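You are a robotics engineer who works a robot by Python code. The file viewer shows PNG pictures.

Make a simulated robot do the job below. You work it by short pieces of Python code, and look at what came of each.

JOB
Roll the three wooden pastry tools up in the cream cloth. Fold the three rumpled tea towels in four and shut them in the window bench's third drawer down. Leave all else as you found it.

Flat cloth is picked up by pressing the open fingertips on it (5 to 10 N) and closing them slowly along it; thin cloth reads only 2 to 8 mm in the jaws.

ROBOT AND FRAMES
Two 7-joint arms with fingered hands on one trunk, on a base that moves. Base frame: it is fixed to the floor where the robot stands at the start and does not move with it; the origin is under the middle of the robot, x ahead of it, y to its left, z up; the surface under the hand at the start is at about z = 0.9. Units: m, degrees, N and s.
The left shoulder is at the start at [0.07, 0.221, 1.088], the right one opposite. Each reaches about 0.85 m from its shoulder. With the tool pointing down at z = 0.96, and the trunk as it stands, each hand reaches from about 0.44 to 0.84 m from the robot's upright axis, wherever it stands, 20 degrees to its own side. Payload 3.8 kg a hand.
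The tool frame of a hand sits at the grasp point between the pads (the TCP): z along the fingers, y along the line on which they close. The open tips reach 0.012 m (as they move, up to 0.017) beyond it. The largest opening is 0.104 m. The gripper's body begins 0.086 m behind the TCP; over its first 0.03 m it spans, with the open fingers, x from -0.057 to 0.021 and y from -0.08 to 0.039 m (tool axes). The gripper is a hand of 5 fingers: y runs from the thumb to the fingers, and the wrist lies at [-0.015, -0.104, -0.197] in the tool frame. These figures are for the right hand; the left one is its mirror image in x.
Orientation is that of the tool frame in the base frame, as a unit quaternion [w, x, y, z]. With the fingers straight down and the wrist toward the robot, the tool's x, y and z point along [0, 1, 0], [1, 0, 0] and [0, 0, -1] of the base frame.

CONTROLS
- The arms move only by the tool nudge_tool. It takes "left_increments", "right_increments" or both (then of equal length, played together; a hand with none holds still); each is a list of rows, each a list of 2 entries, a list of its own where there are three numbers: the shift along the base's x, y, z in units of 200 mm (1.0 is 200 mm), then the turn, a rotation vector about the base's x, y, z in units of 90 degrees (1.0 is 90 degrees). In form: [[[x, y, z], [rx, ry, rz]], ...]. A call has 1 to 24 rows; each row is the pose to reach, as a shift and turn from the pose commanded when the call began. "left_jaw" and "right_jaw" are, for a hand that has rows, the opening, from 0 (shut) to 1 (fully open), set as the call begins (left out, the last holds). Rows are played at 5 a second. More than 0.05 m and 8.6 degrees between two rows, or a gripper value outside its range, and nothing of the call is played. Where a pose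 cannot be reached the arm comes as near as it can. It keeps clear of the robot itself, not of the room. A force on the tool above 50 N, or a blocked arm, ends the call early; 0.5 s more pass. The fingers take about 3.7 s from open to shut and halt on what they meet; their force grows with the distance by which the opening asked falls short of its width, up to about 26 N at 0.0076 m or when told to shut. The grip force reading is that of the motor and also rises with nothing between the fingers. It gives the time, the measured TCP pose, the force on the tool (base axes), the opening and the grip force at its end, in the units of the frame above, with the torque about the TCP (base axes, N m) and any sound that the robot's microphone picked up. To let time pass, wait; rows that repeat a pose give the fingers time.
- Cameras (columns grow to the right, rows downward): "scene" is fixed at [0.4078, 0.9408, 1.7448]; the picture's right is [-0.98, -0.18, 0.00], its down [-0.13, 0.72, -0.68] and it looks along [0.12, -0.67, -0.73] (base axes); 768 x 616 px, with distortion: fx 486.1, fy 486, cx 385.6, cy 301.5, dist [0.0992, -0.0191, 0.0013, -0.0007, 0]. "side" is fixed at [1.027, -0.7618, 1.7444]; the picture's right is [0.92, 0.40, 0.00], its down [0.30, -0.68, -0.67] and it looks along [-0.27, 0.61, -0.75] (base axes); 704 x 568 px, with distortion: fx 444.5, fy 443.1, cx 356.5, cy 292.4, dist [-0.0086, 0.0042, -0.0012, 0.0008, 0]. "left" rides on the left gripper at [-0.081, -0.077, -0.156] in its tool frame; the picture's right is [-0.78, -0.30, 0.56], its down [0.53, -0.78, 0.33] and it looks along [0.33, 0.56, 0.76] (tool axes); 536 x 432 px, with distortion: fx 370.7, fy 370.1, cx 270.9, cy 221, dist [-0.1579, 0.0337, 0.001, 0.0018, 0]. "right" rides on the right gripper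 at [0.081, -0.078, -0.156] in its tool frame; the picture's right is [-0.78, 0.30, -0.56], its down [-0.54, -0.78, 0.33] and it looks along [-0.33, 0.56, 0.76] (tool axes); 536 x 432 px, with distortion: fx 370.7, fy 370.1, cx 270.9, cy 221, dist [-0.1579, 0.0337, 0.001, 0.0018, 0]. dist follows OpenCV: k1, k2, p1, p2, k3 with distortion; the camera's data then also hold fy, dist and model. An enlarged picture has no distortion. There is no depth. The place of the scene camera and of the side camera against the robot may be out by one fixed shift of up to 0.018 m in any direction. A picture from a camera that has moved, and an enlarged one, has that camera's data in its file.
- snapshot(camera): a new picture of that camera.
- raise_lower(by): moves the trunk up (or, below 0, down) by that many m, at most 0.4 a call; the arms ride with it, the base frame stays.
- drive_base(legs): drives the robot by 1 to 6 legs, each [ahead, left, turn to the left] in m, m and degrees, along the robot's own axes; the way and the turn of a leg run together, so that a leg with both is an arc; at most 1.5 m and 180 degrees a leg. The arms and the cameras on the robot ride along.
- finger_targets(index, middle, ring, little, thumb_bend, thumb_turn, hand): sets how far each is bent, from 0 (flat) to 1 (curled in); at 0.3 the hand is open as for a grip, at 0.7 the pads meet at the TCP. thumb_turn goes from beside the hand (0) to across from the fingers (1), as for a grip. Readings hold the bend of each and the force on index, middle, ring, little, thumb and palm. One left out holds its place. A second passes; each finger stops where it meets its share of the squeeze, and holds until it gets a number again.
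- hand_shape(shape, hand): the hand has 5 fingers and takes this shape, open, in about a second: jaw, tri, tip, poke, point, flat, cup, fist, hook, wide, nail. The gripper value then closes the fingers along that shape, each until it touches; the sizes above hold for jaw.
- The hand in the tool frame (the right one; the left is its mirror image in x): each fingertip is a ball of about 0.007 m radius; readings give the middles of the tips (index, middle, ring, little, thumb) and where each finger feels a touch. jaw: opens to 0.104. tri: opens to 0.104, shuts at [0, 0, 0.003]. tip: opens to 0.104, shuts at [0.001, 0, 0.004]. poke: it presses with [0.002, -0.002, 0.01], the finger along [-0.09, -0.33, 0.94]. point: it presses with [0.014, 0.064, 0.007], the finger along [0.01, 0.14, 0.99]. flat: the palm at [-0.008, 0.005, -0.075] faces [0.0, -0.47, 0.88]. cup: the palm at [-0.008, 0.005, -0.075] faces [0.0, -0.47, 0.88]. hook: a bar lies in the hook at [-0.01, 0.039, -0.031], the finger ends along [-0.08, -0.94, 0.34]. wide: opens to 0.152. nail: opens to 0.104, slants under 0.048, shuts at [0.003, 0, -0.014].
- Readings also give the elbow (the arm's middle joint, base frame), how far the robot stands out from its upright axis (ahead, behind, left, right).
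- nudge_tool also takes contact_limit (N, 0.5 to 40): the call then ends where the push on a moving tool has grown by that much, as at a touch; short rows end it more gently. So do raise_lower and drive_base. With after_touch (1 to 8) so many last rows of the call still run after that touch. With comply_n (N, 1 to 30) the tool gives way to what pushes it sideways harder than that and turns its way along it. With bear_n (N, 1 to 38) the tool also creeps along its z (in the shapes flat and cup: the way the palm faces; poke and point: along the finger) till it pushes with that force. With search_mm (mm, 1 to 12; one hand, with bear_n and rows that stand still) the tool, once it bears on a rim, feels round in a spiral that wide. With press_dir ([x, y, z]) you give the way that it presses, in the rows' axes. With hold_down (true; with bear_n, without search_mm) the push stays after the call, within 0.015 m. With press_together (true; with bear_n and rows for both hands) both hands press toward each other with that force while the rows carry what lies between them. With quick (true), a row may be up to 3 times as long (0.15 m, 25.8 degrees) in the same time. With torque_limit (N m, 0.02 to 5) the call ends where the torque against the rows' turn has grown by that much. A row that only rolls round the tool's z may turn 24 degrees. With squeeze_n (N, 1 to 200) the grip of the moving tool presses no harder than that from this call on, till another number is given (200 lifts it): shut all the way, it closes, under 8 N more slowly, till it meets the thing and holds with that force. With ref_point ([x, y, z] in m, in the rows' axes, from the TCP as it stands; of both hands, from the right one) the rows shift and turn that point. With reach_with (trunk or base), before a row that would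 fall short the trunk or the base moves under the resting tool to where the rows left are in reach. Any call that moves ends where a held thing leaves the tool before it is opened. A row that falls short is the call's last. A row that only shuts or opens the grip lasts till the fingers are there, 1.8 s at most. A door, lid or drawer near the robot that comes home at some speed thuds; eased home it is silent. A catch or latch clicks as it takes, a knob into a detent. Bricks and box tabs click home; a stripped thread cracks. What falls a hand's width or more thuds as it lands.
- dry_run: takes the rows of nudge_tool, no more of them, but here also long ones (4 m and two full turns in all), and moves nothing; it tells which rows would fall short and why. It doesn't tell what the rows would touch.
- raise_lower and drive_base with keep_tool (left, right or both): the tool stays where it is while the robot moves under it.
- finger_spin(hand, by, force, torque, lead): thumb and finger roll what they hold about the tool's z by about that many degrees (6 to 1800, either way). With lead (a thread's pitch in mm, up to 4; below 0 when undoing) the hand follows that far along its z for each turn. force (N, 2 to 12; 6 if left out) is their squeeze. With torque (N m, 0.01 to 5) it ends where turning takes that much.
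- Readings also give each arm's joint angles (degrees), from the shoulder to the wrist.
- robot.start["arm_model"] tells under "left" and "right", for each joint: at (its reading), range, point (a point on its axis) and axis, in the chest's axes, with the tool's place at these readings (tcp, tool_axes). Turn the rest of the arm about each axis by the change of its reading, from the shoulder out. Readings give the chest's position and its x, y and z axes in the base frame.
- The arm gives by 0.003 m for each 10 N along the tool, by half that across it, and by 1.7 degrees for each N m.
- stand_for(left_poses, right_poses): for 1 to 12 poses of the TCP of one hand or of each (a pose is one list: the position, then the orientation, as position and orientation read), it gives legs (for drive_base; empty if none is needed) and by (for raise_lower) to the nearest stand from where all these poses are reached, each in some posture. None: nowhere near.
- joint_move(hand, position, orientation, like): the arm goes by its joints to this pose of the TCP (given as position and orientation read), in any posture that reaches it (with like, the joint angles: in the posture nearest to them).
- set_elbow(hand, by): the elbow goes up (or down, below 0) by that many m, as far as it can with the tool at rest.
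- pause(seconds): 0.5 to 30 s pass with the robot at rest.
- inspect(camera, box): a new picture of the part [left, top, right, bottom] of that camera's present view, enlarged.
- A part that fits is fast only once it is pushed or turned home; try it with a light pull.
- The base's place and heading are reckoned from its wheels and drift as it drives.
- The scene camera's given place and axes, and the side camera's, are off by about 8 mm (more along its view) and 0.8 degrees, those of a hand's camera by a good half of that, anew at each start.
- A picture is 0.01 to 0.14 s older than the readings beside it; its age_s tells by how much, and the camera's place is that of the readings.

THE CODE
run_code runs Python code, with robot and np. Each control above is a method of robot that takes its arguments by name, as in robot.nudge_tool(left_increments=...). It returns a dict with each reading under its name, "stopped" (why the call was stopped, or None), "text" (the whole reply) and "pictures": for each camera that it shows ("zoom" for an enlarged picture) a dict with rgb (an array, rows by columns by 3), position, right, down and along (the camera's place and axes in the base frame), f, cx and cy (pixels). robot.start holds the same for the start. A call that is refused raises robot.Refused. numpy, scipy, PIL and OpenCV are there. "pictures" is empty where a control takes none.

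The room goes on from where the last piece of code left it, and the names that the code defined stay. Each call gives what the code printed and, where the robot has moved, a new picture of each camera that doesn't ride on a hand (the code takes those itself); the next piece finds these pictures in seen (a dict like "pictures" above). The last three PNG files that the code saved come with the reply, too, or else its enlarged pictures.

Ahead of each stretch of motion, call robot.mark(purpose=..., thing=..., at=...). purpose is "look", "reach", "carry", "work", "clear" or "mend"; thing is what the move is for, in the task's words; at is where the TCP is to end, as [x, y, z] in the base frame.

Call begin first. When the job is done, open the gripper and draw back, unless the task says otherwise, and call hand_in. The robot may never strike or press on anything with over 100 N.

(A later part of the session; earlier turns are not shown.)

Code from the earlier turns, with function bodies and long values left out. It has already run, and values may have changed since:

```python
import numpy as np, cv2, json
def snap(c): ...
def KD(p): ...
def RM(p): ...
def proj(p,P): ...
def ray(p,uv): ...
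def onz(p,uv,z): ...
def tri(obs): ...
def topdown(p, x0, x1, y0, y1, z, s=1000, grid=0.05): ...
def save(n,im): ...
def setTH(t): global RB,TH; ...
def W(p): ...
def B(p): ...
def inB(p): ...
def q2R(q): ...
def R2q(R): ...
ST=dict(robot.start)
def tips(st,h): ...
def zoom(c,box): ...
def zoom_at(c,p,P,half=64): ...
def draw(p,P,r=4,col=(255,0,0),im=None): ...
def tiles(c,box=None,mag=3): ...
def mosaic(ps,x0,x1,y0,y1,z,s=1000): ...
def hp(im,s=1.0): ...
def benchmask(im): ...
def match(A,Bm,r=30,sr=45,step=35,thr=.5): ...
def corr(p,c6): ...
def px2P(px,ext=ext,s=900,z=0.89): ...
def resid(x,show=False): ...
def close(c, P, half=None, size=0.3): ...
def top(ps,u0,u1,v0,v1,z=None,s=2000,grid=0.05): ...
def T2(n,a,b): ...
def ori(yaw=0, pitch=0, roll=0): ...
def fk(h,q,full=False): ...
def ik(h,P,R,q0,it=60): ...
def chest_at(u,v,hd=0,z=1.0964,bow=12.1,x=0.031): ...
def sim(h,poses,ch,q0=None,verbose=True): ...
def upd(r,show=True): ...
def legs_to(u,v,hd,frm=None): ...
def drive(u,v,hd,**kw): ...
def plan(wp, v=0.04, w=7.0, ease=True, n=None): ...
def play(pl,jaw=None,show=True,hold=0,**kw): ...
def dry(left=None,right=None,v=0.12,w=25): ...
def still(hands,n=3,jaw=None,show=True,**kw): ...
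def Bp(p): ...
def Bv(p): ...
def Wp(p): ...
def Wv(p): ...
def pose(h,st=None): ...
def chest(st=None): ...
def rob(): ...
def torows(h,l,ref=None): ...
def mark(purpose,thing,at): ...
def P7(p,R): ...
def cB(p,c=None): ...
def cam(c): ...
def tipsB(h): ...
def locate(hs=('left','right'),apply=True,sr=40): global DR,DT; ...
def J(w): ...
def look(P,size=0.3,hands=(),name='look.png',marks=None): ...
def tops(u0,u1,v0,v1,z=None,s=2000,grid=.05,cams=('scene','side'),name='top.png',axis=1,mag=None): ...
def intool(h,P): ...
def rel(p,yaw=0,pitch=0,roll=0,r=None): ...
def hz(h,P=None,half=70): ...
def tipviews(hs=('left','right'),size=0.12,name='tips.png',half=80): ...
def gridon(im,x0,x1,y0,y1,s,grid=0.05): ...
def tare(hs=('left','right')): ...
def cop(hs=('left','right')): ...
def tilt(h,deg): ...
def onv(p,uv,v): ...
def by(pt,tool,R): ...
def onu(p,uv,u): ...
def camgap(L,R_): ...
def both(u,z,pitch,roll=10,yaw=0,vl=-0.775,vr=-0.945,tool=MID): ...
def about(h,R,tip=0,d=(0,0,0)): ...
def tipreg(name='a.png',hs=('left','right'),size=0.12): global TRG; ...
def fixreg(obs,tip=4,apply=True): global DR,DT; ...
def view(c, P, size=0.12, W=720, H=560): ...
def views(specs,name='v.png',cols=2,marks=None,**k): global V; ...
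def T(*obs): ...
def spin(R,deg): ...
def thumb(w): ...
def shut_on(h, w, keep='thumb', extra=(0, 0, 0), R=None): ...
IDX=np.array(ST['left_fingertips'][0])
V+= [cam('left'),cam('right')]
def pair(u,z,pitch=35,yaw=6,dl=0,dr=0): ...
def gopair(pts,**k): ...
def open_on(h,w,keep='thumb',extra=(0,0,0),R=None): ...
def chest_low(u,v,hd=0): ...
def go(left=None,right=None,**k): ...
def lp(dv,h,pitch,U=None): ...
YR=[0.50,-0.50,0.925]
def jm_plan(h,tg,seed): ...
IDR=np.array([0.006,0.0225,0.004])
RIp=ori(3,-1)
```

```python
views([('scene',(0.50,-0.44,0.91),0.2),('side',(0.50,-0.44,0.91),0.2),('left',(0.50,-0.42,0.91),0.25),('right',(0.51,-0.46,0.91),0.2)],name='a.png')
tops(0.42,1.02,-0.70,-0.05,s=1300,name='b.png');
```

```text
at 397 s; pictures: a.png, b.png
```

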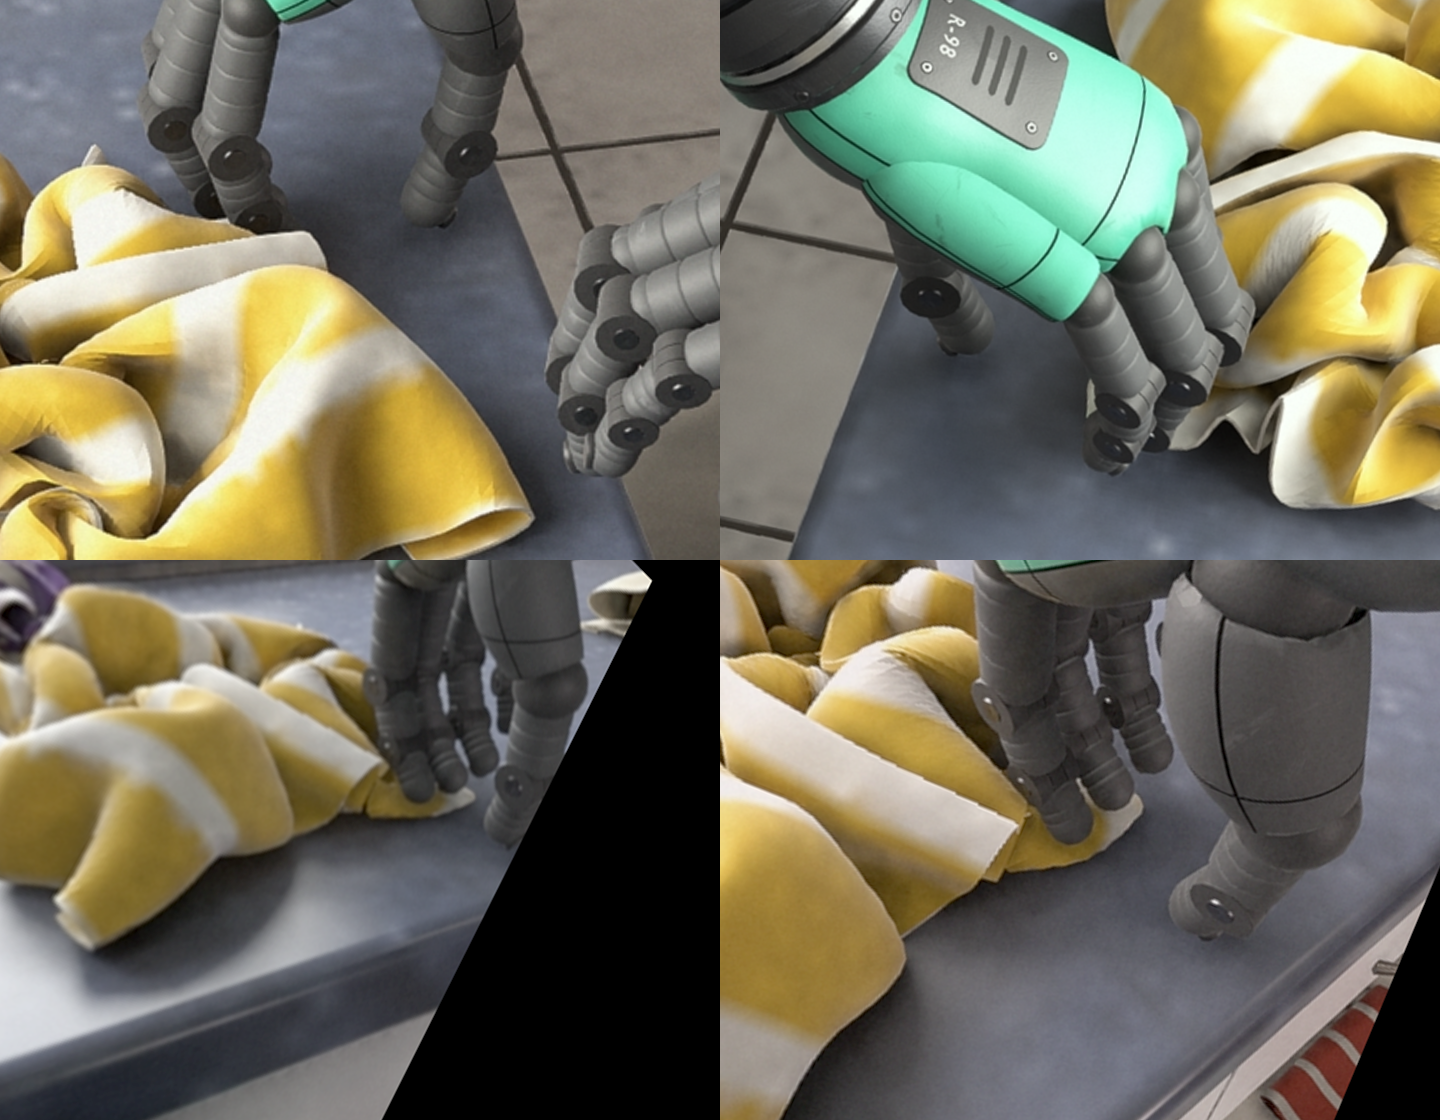

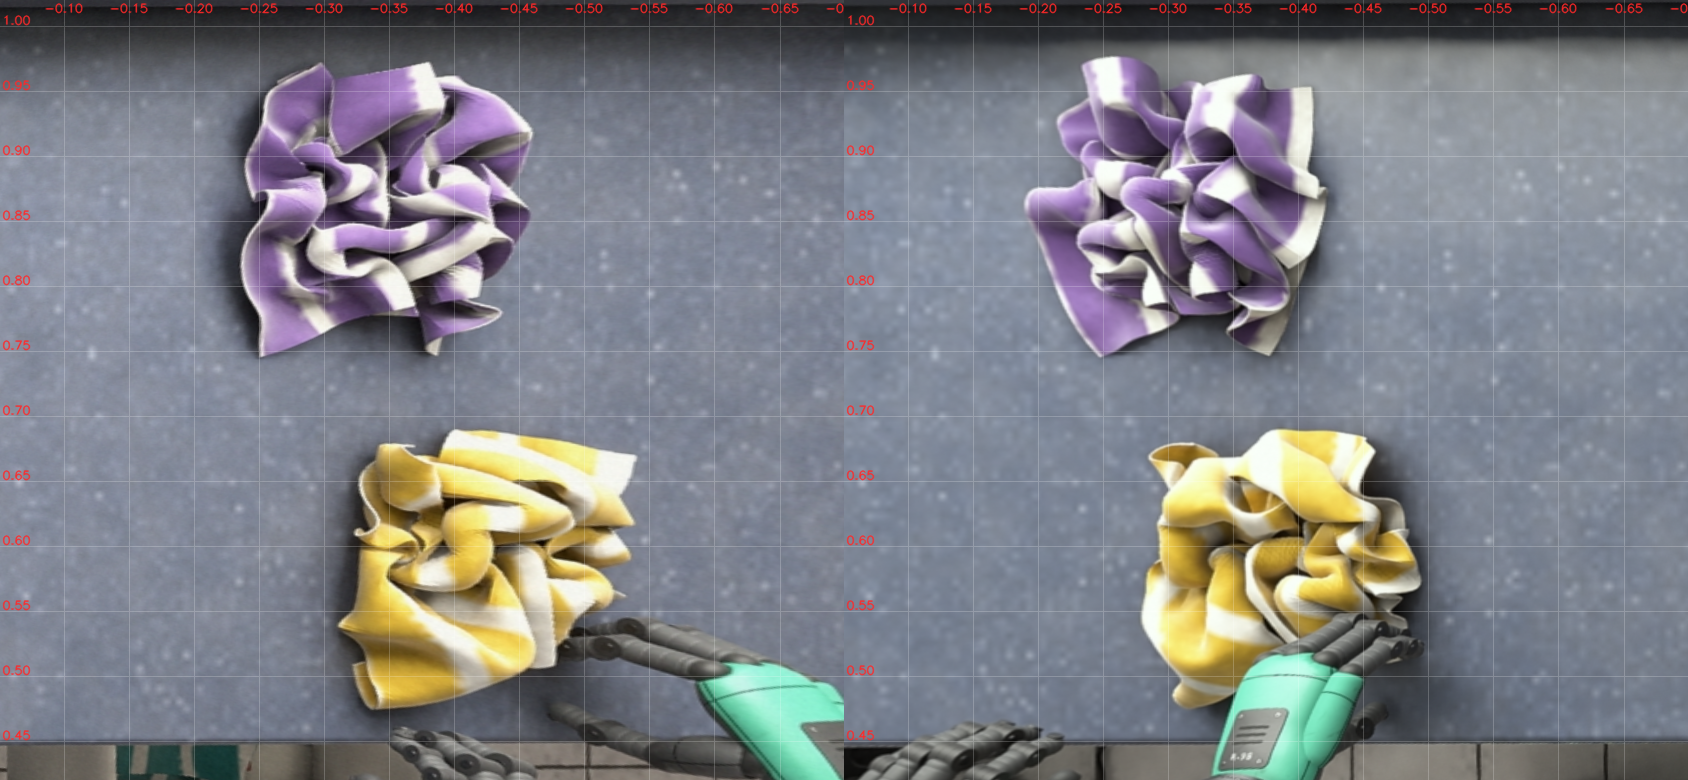

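```python
P=(0.512,-0.47,0.907)
views([('side',P,0.09),('left',P,0.09),('right',P,0.08),('left',(0.49,-0.33,0.91),0.12)],name='a.png')
print(tipsB('right').round(4)); print(tipsB('left').round(4))
```

```text
[[ 0.5169 -0.462   0.9101]
 [ 0.52   -0.4789  0.9102]
 [ 0.521  -0.4961  0.9142]
 [ 0.5238 -0.5104  0.9261]
 [ 0.4727 -0.4698  0.9113]]
[[ 0.4711 -0.2901  0.9821]
 [ 0.4778 -0.2731  0.9828]
 [ 0.4796 -0.2567  0.9846]
 [ 0.4805 -0.2404  0.9961]
 [ 0.4369 -0.271   0.9535]]
at 397 s; pictures: a.png
```

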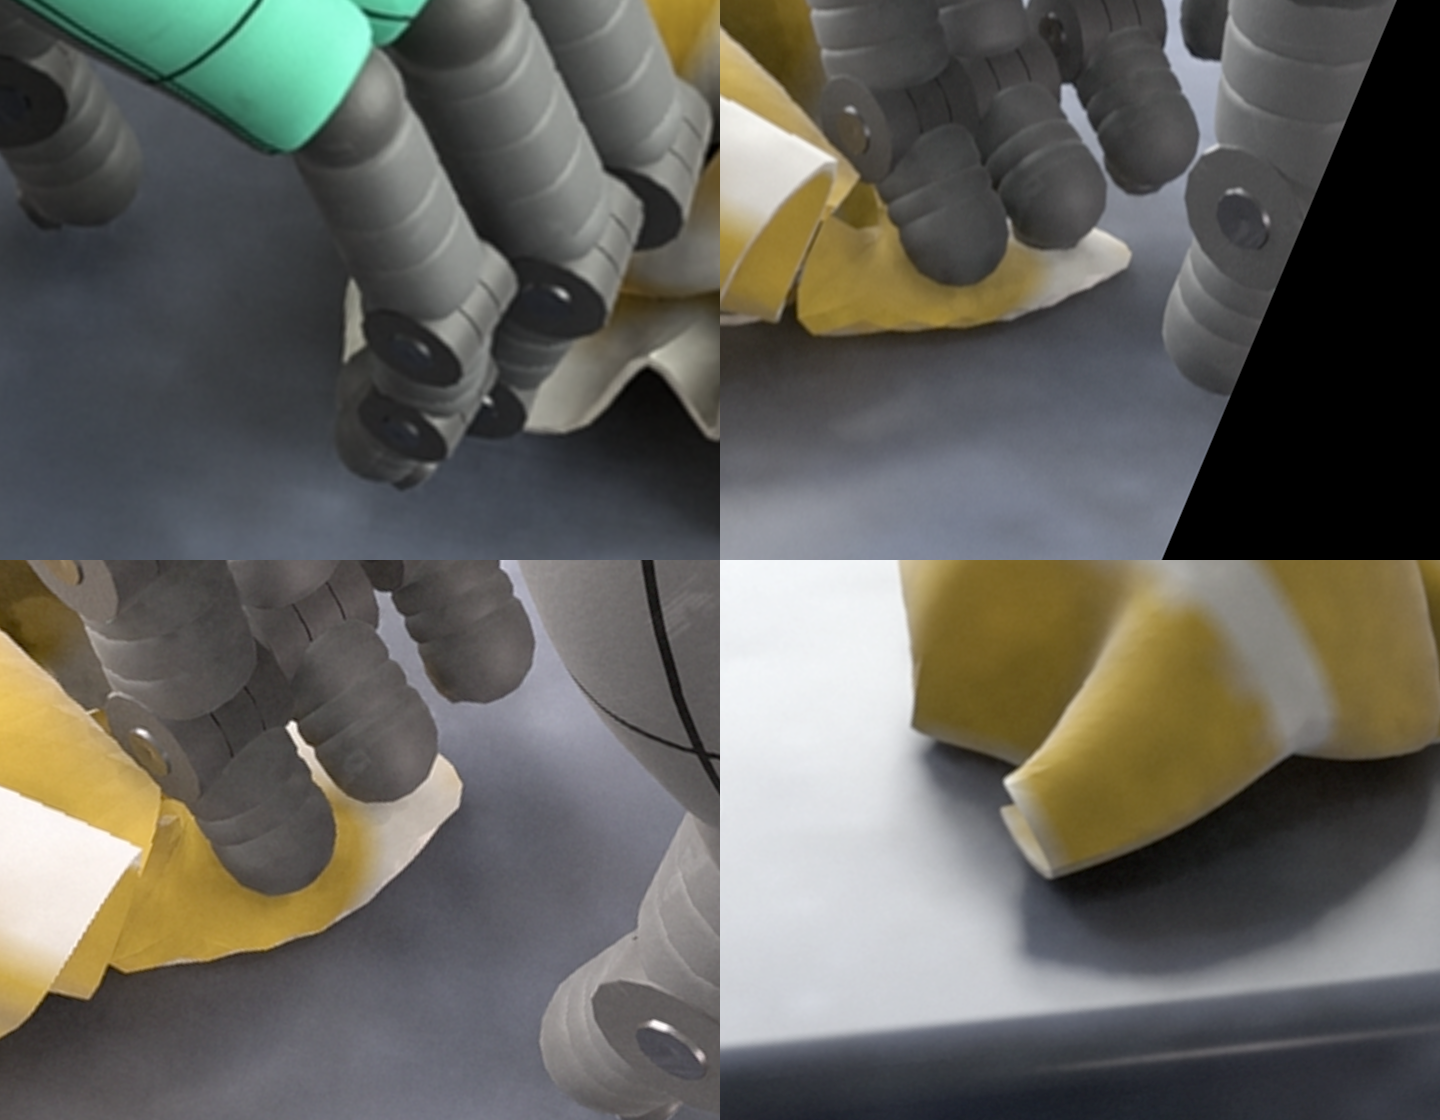

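```python
T((1,1130,260),(2,460,795)); T((1,805,330),(2,110,968))
P=(0.50,-0.335,0.92)
views([('scene',P,0.14),('left',P,0.14),('side',P,0.14),('right',P,0.16)],name='a.png',marks=[(0.522,-0.345,0.904),(0.525,-0.328,0.904)])
```

```text
[ 0.5095 -0.4793  0.9087] [0.0027 0.0027]
[ 0.5175 -0.4365  0.9078] [0.0027 0.0027]
at 397 s; pictures: a.png
```

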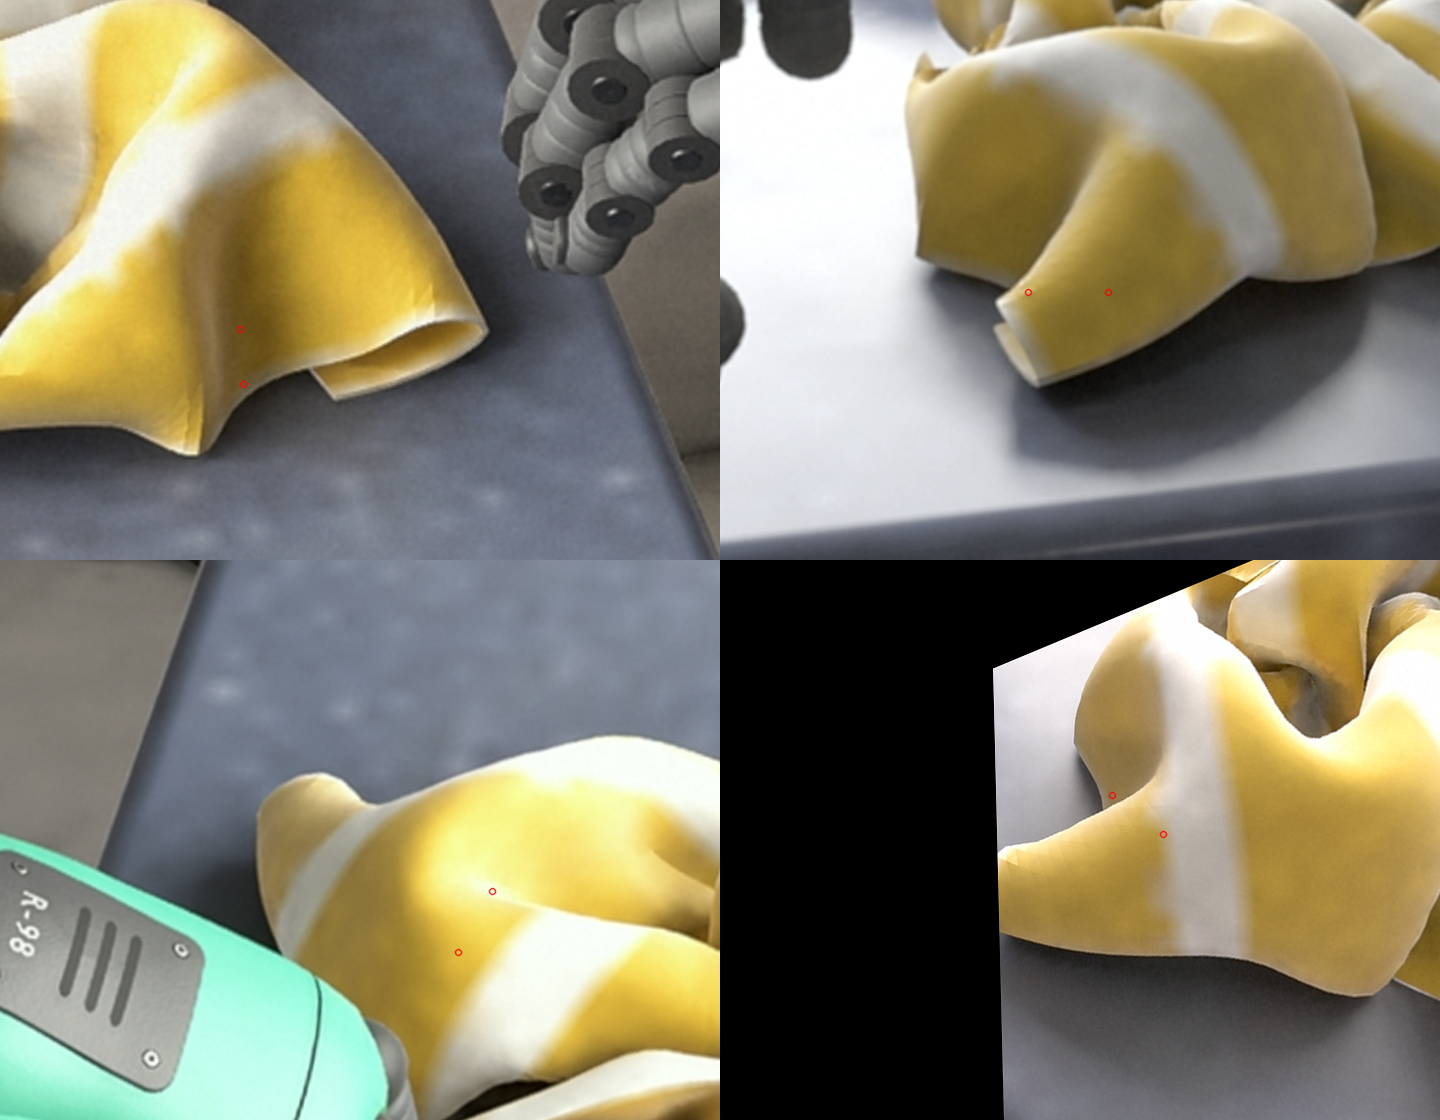

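```python
p,R=pose('right'); tg=p+np.array([-0.05,-0.095,0])
mark('work','yellow tea towel',tg)
go(right=[(tg,R)],v=0.012,bear_n=4,press_dir=[0,0,-1])
t=tipsB('right'); print(t.round(4))
P=t[0]+[0,0,-0.003]
views([('scene',P,0.16),('side',P,0.16),('right',P,0.12),('left',(0.50,-0.40,0.91),0.25)],name='a.png')
tops(0.42,0.80,-0.70,-0.2,s=1600,name='b.png');
```

```text
t 399.9 stopped: None | rob [-0.062 -0.347 -0.06 ] chest [-0.067 -0.344  1.216]
  left [ 0.4533 -0.2764  0.9708] ypr [-19.9  38.   -0.2] F [ 0.2 -0.6 -0.1] w 0.0322 g 0.0 [0.1, 0.0, 0.0, 0.1, 0.0, 0.0] [73, 56, -96, 126, -14, -51, 94]
  right [ 0.446  -0.5635  0.9135] ypr [ 2.9 -0.8 -0.2] F [0.7 0.8 3.3] w 0.0328 g 0.1 [0.1, 0.0, 0.0, 0.1, 0.1, 0.1] [19, 23, -10, 114, 19, -88, 15]
[[ 0.4673 -0.5569  0.9098]
 [ 0.4695 -0.5729  0.9095]
 [ 0.4705 -0.5901  0.9135]
 [ 0.4733 -0.6044  0.9254]
 [ 0.4222 -0.5638  0.9104]]
at 400 s; pictures: scene, side, a.png, b.png
```

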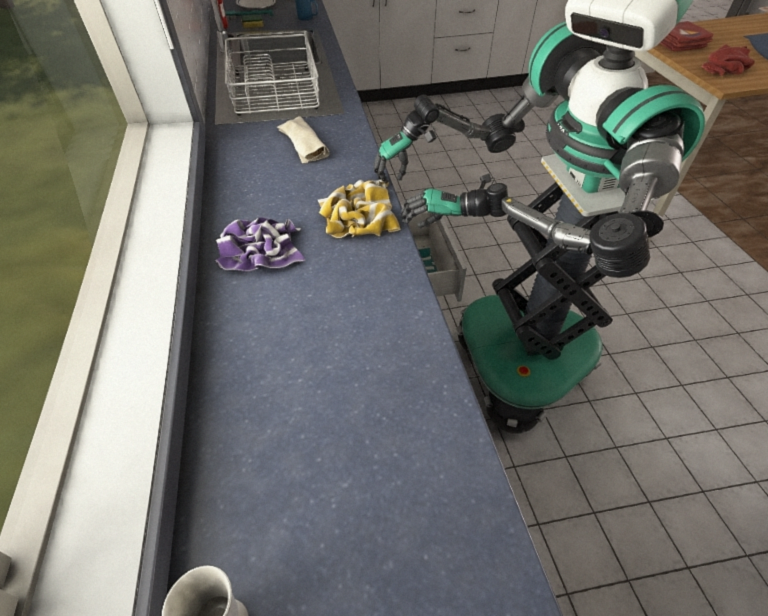

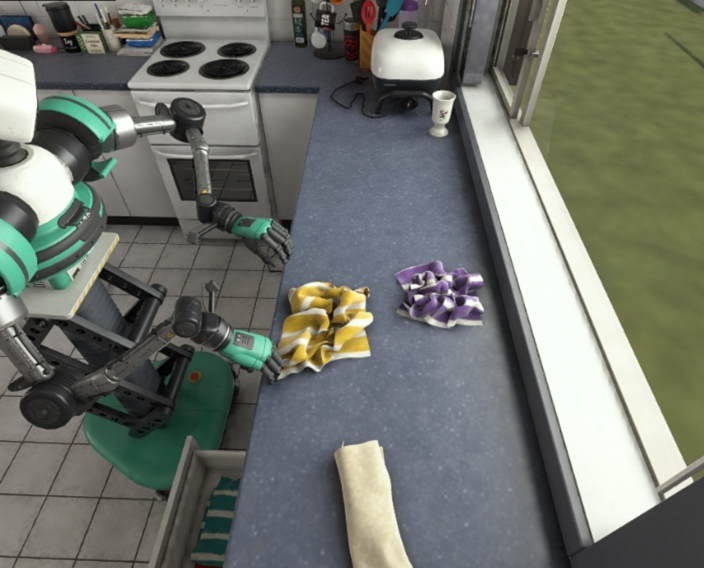

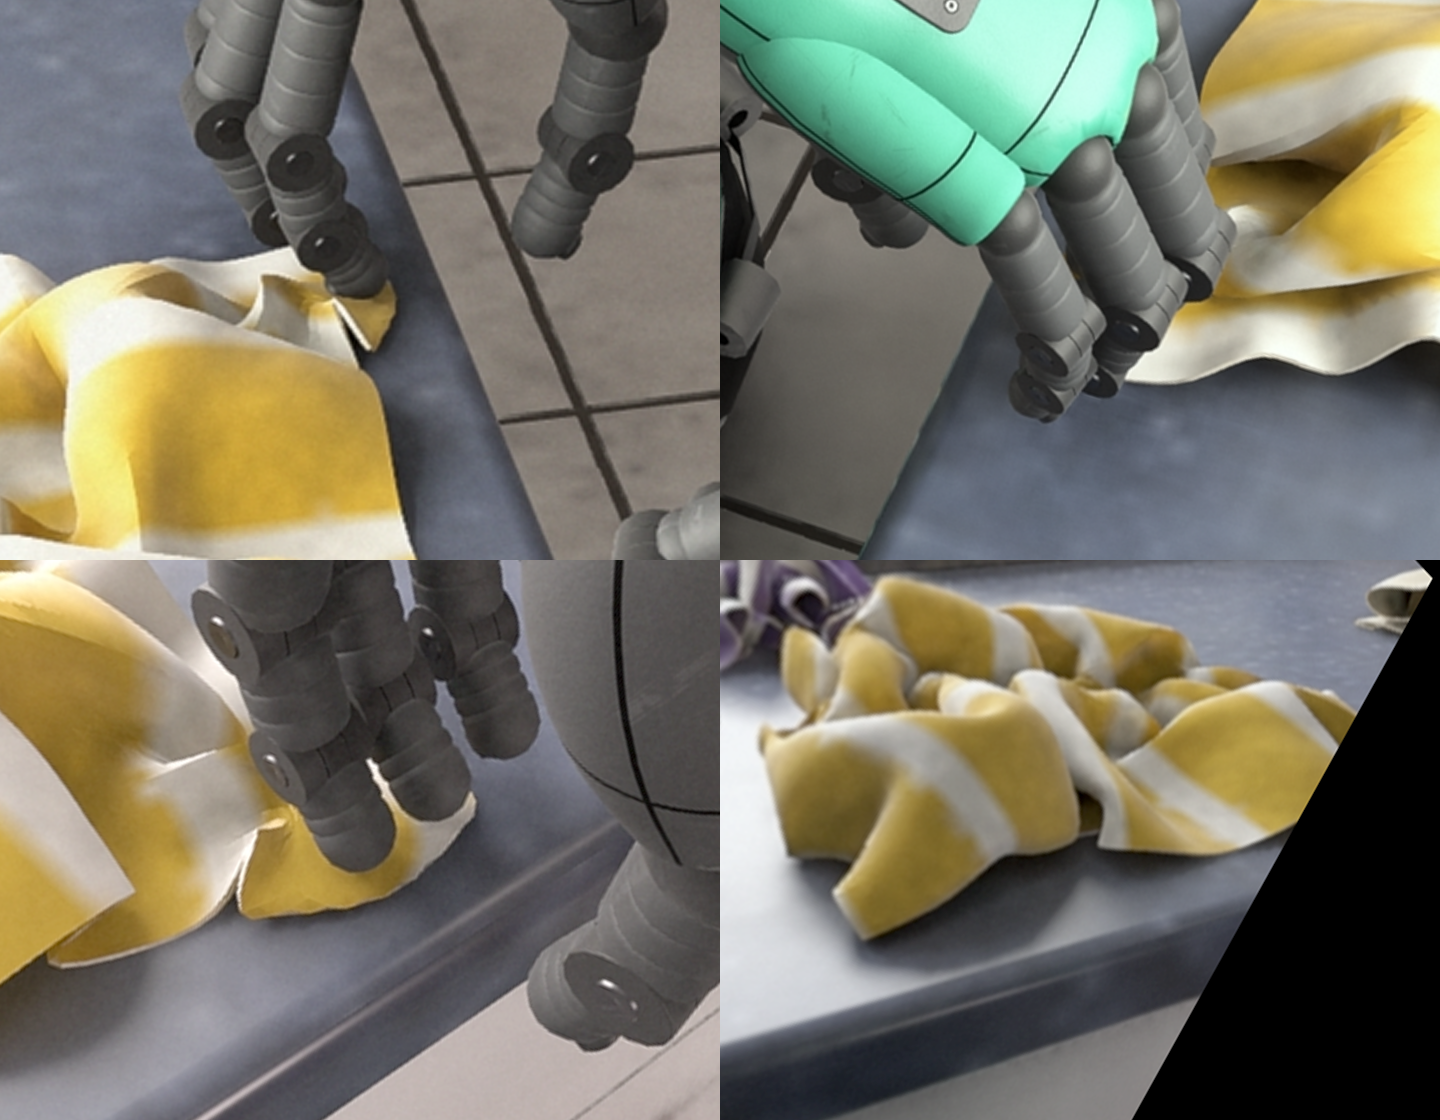

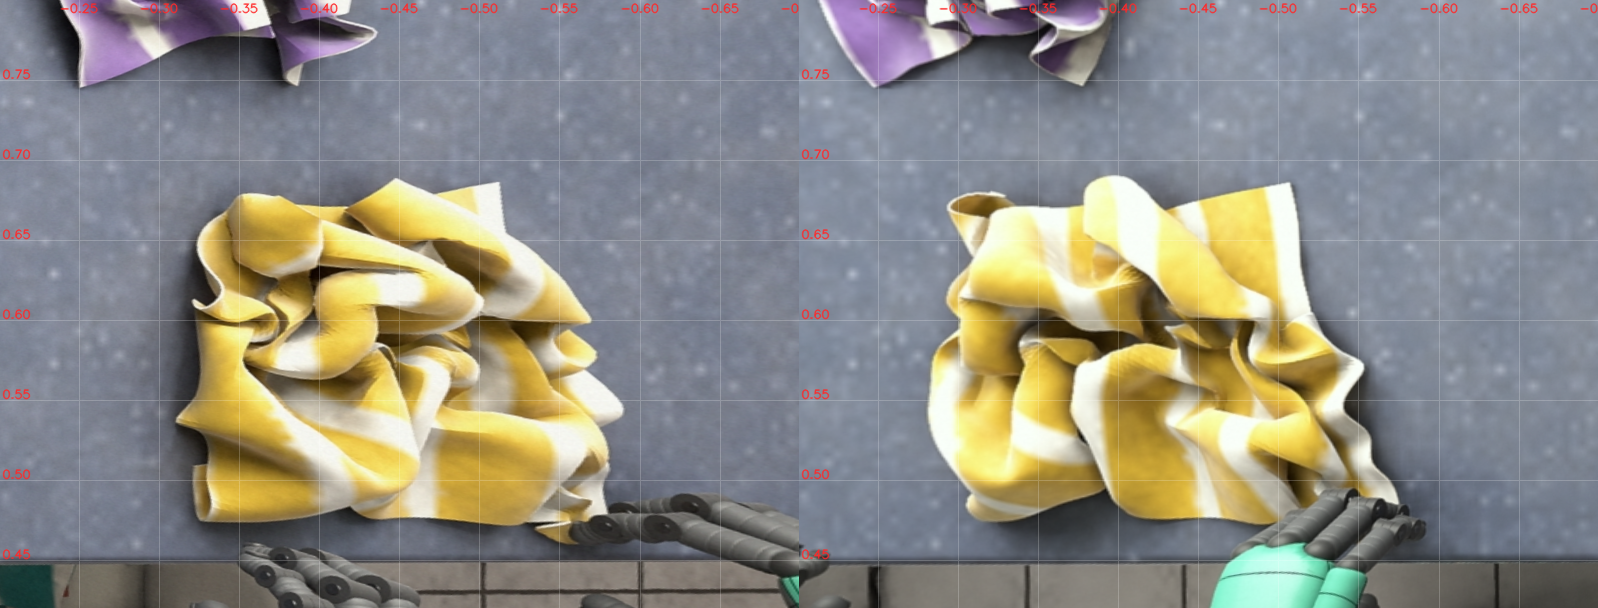

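```python
print(IDX,IDR)
RL=ori(-3,-20); iL=np.array([-0.006,0.032,0.004])
pl=by((0.529,-0.346,0.957),iL,RL)
p,R=pose('right'); pr=(p+[0.028,0.0,0.016],R)
print(camgap(pl,pr),np.linalg.norm(camgap(pl,pr)))
pl2=by((0.529,-0.346,0.912),iL,RL); print(camgap(pl2,(pr[0]-[0,0,0.016],R)))
pl3=by((0.453,-0.346,0.912),iL,RL); print(camgap(pl3,(pr[0]-[0.044,0,0.016],R)))
mid=by((0.495,-0.315,0.985),iL,ori(-10,8))
r=dry(left=[mid,pl,pl2,pl3])
```

```text
[-0.0057  0.0209  0.0042] [0.006  0.0225 0.004 ]
[0.08335305 0.06735989 0.05840663] 0.12205089343279803
[0.08335305 0.06735989 0.02940663]
[0.05135305 0.06735989 0.02940663]
dry: every row is in reach
left fingertips at the last pose, as now bent (base frame): [[0.553, -0.161, 0.914], [0.548, -0.144, 0.914], [0.543, -0.128, 0.918], [0.545, -0.112, 0.928], [0.509, -0.169, 0.931]]
at 400 s; pictures: scene, side
```

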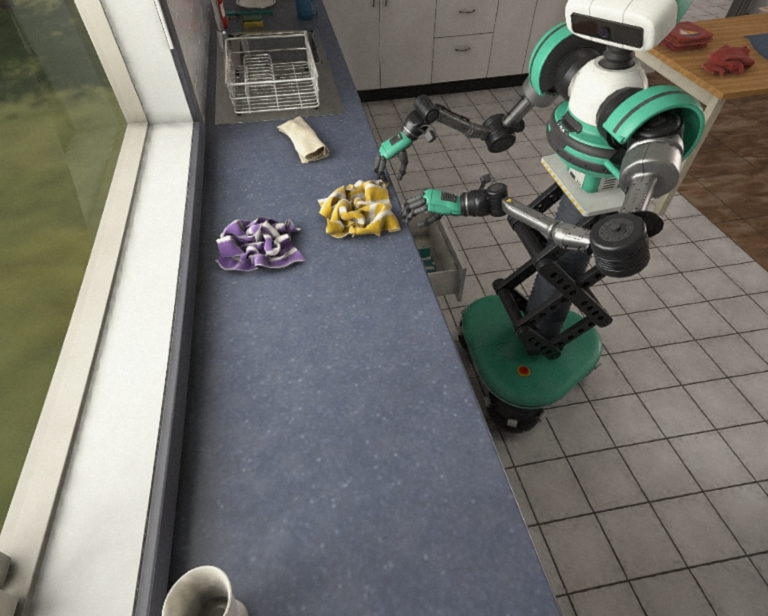

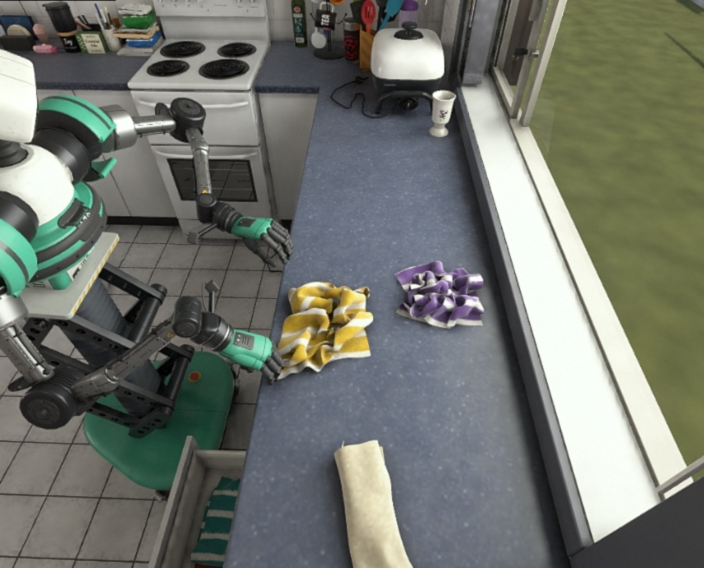

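```python
iR=np.array([0.006,0.032,0.004])
pr0=(p+[0,0,0.018],R); pr=by((0.497,-0.557,0.936),iR,R)
mark('reach','yellow tea towel',pl[0])
go(right=[pr0],left=[by((0.478,-0.296,0.985),IDX,ori(-17,30))],v=0.02)
go(left=[mid,pl],right=[((pr0[0]+pr[0])/2+[0,0,0.006],R),pr],jaw={'left':J(0.048),'right':J(0.048)},v=0.025)
print(tipsB('left').round(4)[[0,1,4]],tipsB('right').round(4)[[0,1,4]])
P=(0.485,-0.557,0.907); Q=(0.515,-0.34,0.92)
views([('scene',P,0.14),('right',P,0.12),('scene',Q,0.16),('left',Q,0.16)],name='a.png',marks=[(0.497,-0.557,0.905),(0.499,-0.574,0.905),(0.529,-0.346,0.905),(0.53,-0.329,0.905)]);
```

```text
t 401.5 stopped: None | rob [-0.062 -0.347 -0.06 ] chest [-0.067 -0.344  1.216]
  left [ 0.4606 -0.2841  0.9776] ypr [-17.3  30.2   0.1] F [ 0.1 -0.5  0. ] w 0.0322 g 0.2 [0.0, 0.0, 0.1, 0.0, 0.0, 0.0] [79, 52, -95, 124, 4, -56, 85]
  right [ 0.4463 -0.5638  0.9308] ypr [ 2.8 -1.1 -0.3] F [-0.  -0.1 -0.3] w 0.0308 g 0.1 [0.1, 0.1, 0.0, 0.0, 0.0, 0.1] [21, 23, -10, 115, 20, -91, 16]
t 403.8 stopped: None | rob [-0.062 -0.347 -0.06 ] chest [-0.067 -0.344  1.216]
  left [ 0.501  -0.3388  0.9715] ypr [ -3.  -20.4   0. ] F [ 0.5 -0.   0. ] w 0.0471 g 0.0 [0.0, 0.0, 0.0, 0.0, 0.0, 0.1] [89, 16, -86, 72, 72, -81, 53]
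  right [ 0.4652 -0.5656  0.9401] ypr [ 2.9 -1.1 -0.3] F [0.1 0.2 0.1] w 0.0475 g 0.1 [0.1, 0.1, 0.0, 0.0, 0.1, 0.0] [26, 22, -11, 111, 20, -91, 15]
[[ 0.528  -0.3451  0.957 ]
 [ 0.5299 -0.3294  0.9567]
 [ 0.4709 -0.3367  0.9794]] [[ 0.496  -0.5589  0.9357]
 [ 0.4962 -0.5756  0.9355]
 [ 0.4334 -0.5674  0.9371]]
at 404 s; pictures: scene, side, a.png
```

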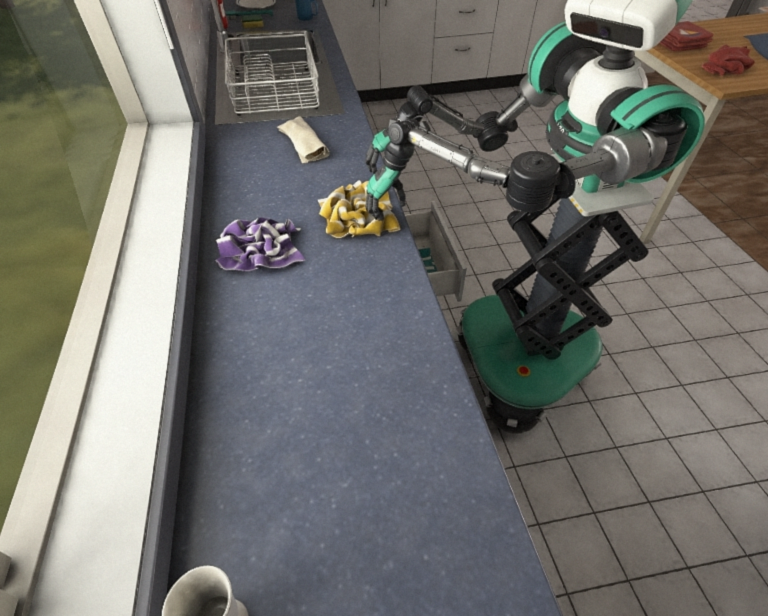

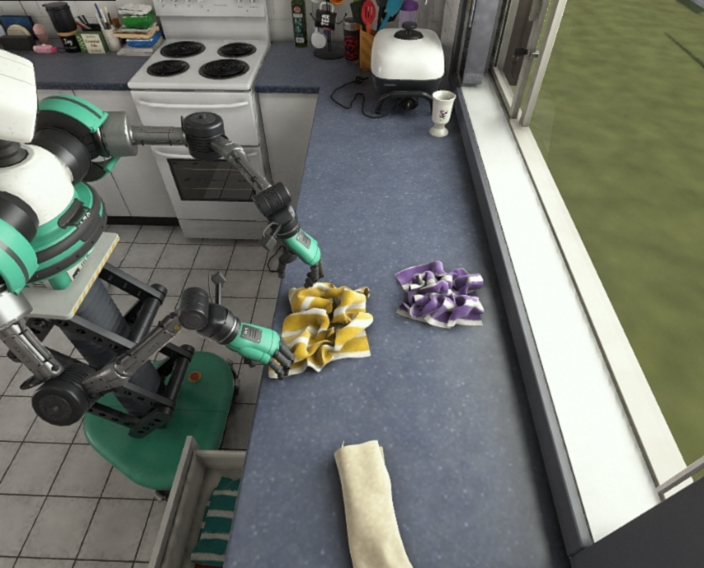

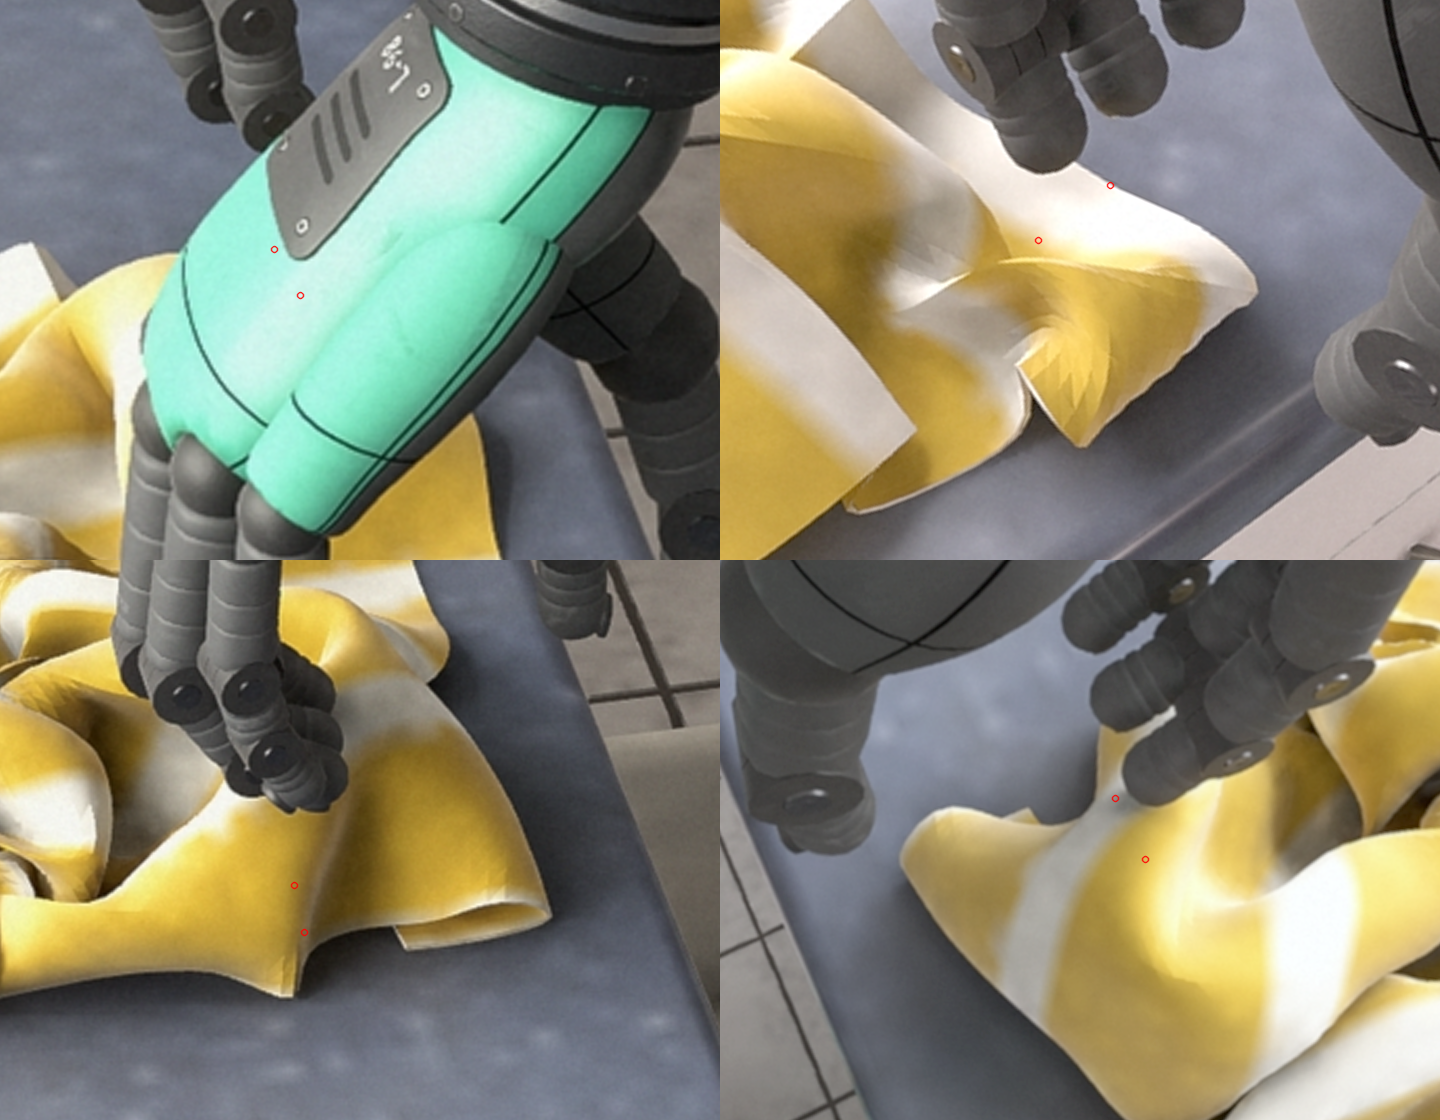

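```python
iL=np.array(ST['left_fingertips'][0]); iR=np.array(ST['right_fingertips'][0]); RR=ori(3,-1)
pl=by((0.529,-0.346,0.916),iL,RL); pr=by((0.497,-0.553,0.913),iR,RR)
mark('work','yellow tea towel',pl[0]-[0.075,0,0])
go(left=[pl],right=[pr],v=0.012)
still(['left','right'],n=3,bear_n=4,press_dir=[0,0,-1])
print(tipsB('left').round(4)[[0,1,4]],tipsB('right').round(4)[[0,1,4]])
a,Ra=pose('left'); b,Rb=pose('right')
go(left=[(a+[-0.072,0,0],RL)],right=[(b+[-0.041,0,0],RR)],v=0.011,bear_n=4,press_dir=[0,0,-1])
print(tipsB('left').round(4)[[0,1,4]],tipsB('right').round(4)[[0,1,4]])
P=(0.44,-0.557,0.9); Q=(0.435,-0.345,0.90)
views([('side',P,0.16),('right',P,0.12),('scene',Q,0.18),('left',Q,0.18)],name='a.png');
```

```text
t 405.5 stopped: None | rob [-0.062 -0.347 -0.06 ] chest [-0.067 -0.344  1.216]
  left [ 0.5018 -0.3392  0.93  ] ypr [ -2.9 -20.1   0.1] F [ 0.7 -0.1  0.1] w 0.0471 g 0.0 [0.0, 0.0, 0.1, 0.0, 0.1, 0.0] [87, 16, -89, 70, 70, -76, 54]
  right [ 0.4663 -0.5595  0.9167] ypr [ 3.2 -0.9 -0. ] F [0.  0.3 0.2] w 0.0475 g 0.1 [0.1, 0.1, 0.0, 0.0, 0.0, 0.1] [23, 22, -12, 110, 19, -87, 15]
t 406.6 stopped: None | rob [-0.062 -0.347 -0.06 ] chest [-0.067 -0.344  1.216]
  left [ 0.5012 -0.339   0.9255] ypr [ -2.9 -20.1   0.1] F [ 0.9 -0.   0.3] w 0.0471 g 0.0 [0.0, 0.0, 0.0, 0.1, 0.0, 0.0] [86, 16, -89, 70, 69, -76, 54]
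  right [ 0.4662 -0.5596  0.9133] ypr [ 3.2 -0.8 -0.1] F [0.2 0.2 2.7] w 0.0475 g 0.1 [0.0, 0.0, 0.0, 0.0, 0.1, 0.0] [23, 22, -12, 110, 19, -86, 15]
[[ 0.5284 -0.3452  0.9111]
 [ 0.5293 -0.3289  0.9117]
 [ 0.4711 -0.3369  0.9332]] [[ 0.497  -0.5527  0.9092]
 [ 0.4974 -0.5694  0.9088]
 [ 0.4344 -0.5615  0.9101]]
t 408.8 stopped: None | rob [-0.062 -0.347 -0.06 ] chest [-0.068 -0.344  1.216]
  left [ 0.4311 -0.3396  0.9241] ypr [ -2.8 -19.5   0. ] F [2.1 0.  5.1] w 0.0484 g 0.0 [0.0, 0.1, 0.0, 0.0, 0.1, 0.0] [85, 24, -89, 92, 65, -80, 67]
  right [ 0.4255 -0.5589  0.9128] ypr [ 3.1 -0.4  0.2] F [ 1.3 -0.4  4.5] w 0.0484 g 0.1 [0.0, 0.1, 0.0, 0.0, 0.0, 0.1] [15, 24, -10, 119, 19, -88, 16]
[[ 0.4584 -0.3458  0.91  ]
 [ 0.4593 -0.3295  0.9106]
 [ 0.4009 -0.3376  0.9315]] [[ 0.4564 -0.552   0.9089]
 [ 0.4567 -0.5687  0.9085]
 [ 0.3938 -0.5607  0.9094]]
at 410 s; pictures: scene, side, a.png
```

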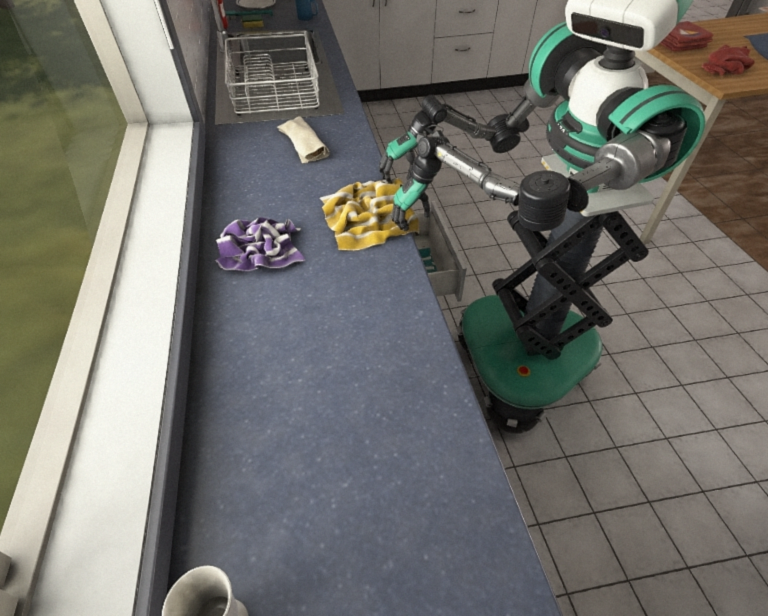

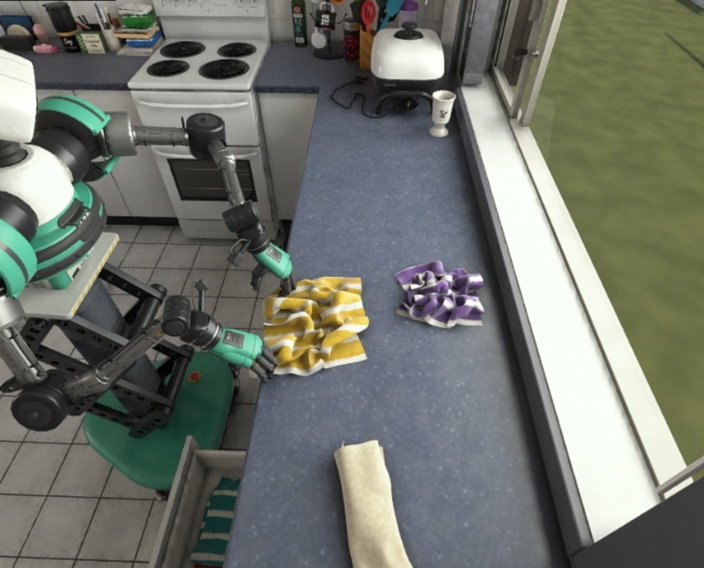

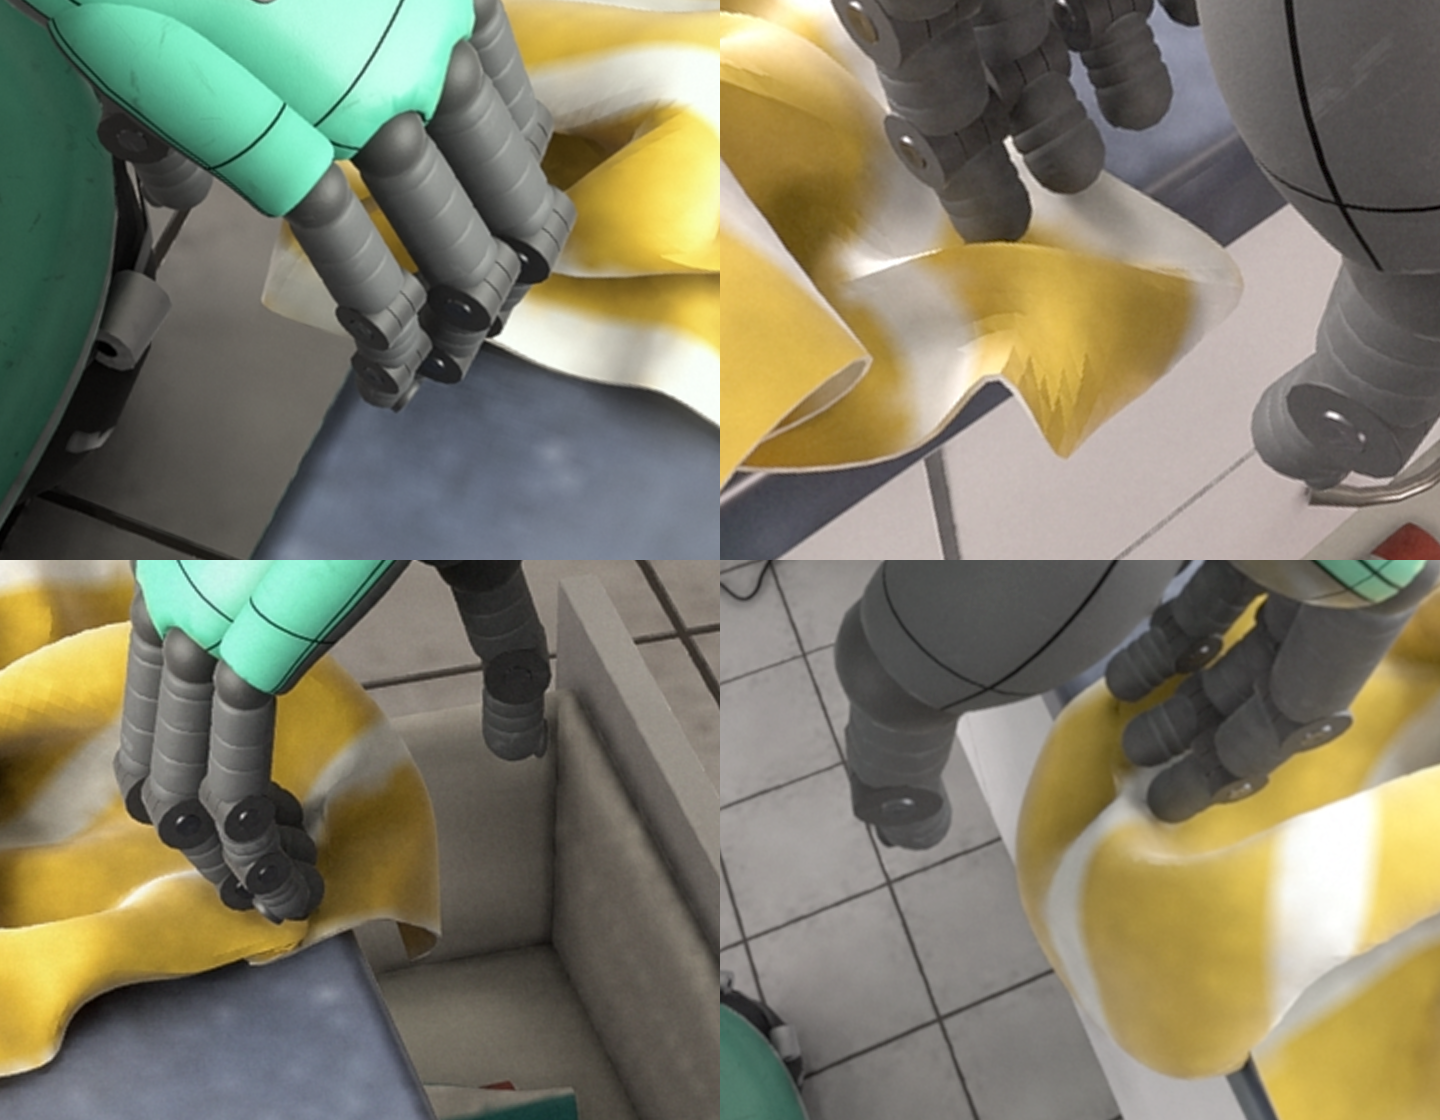

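```python
P=(0.425,-0.557,0.895); Q=(0.425,-0.33,0.89)
views([('side',P,0.12),('scene',P,0.14),('scene',Q,0.14),('side',Q,0.18),('right',(0.42,-0.42,0.9),0.25),('left',(0.43,-0.36,0.9),0.25)],name='a.png');
```

```text
at 410 s; pictures: a.png
```

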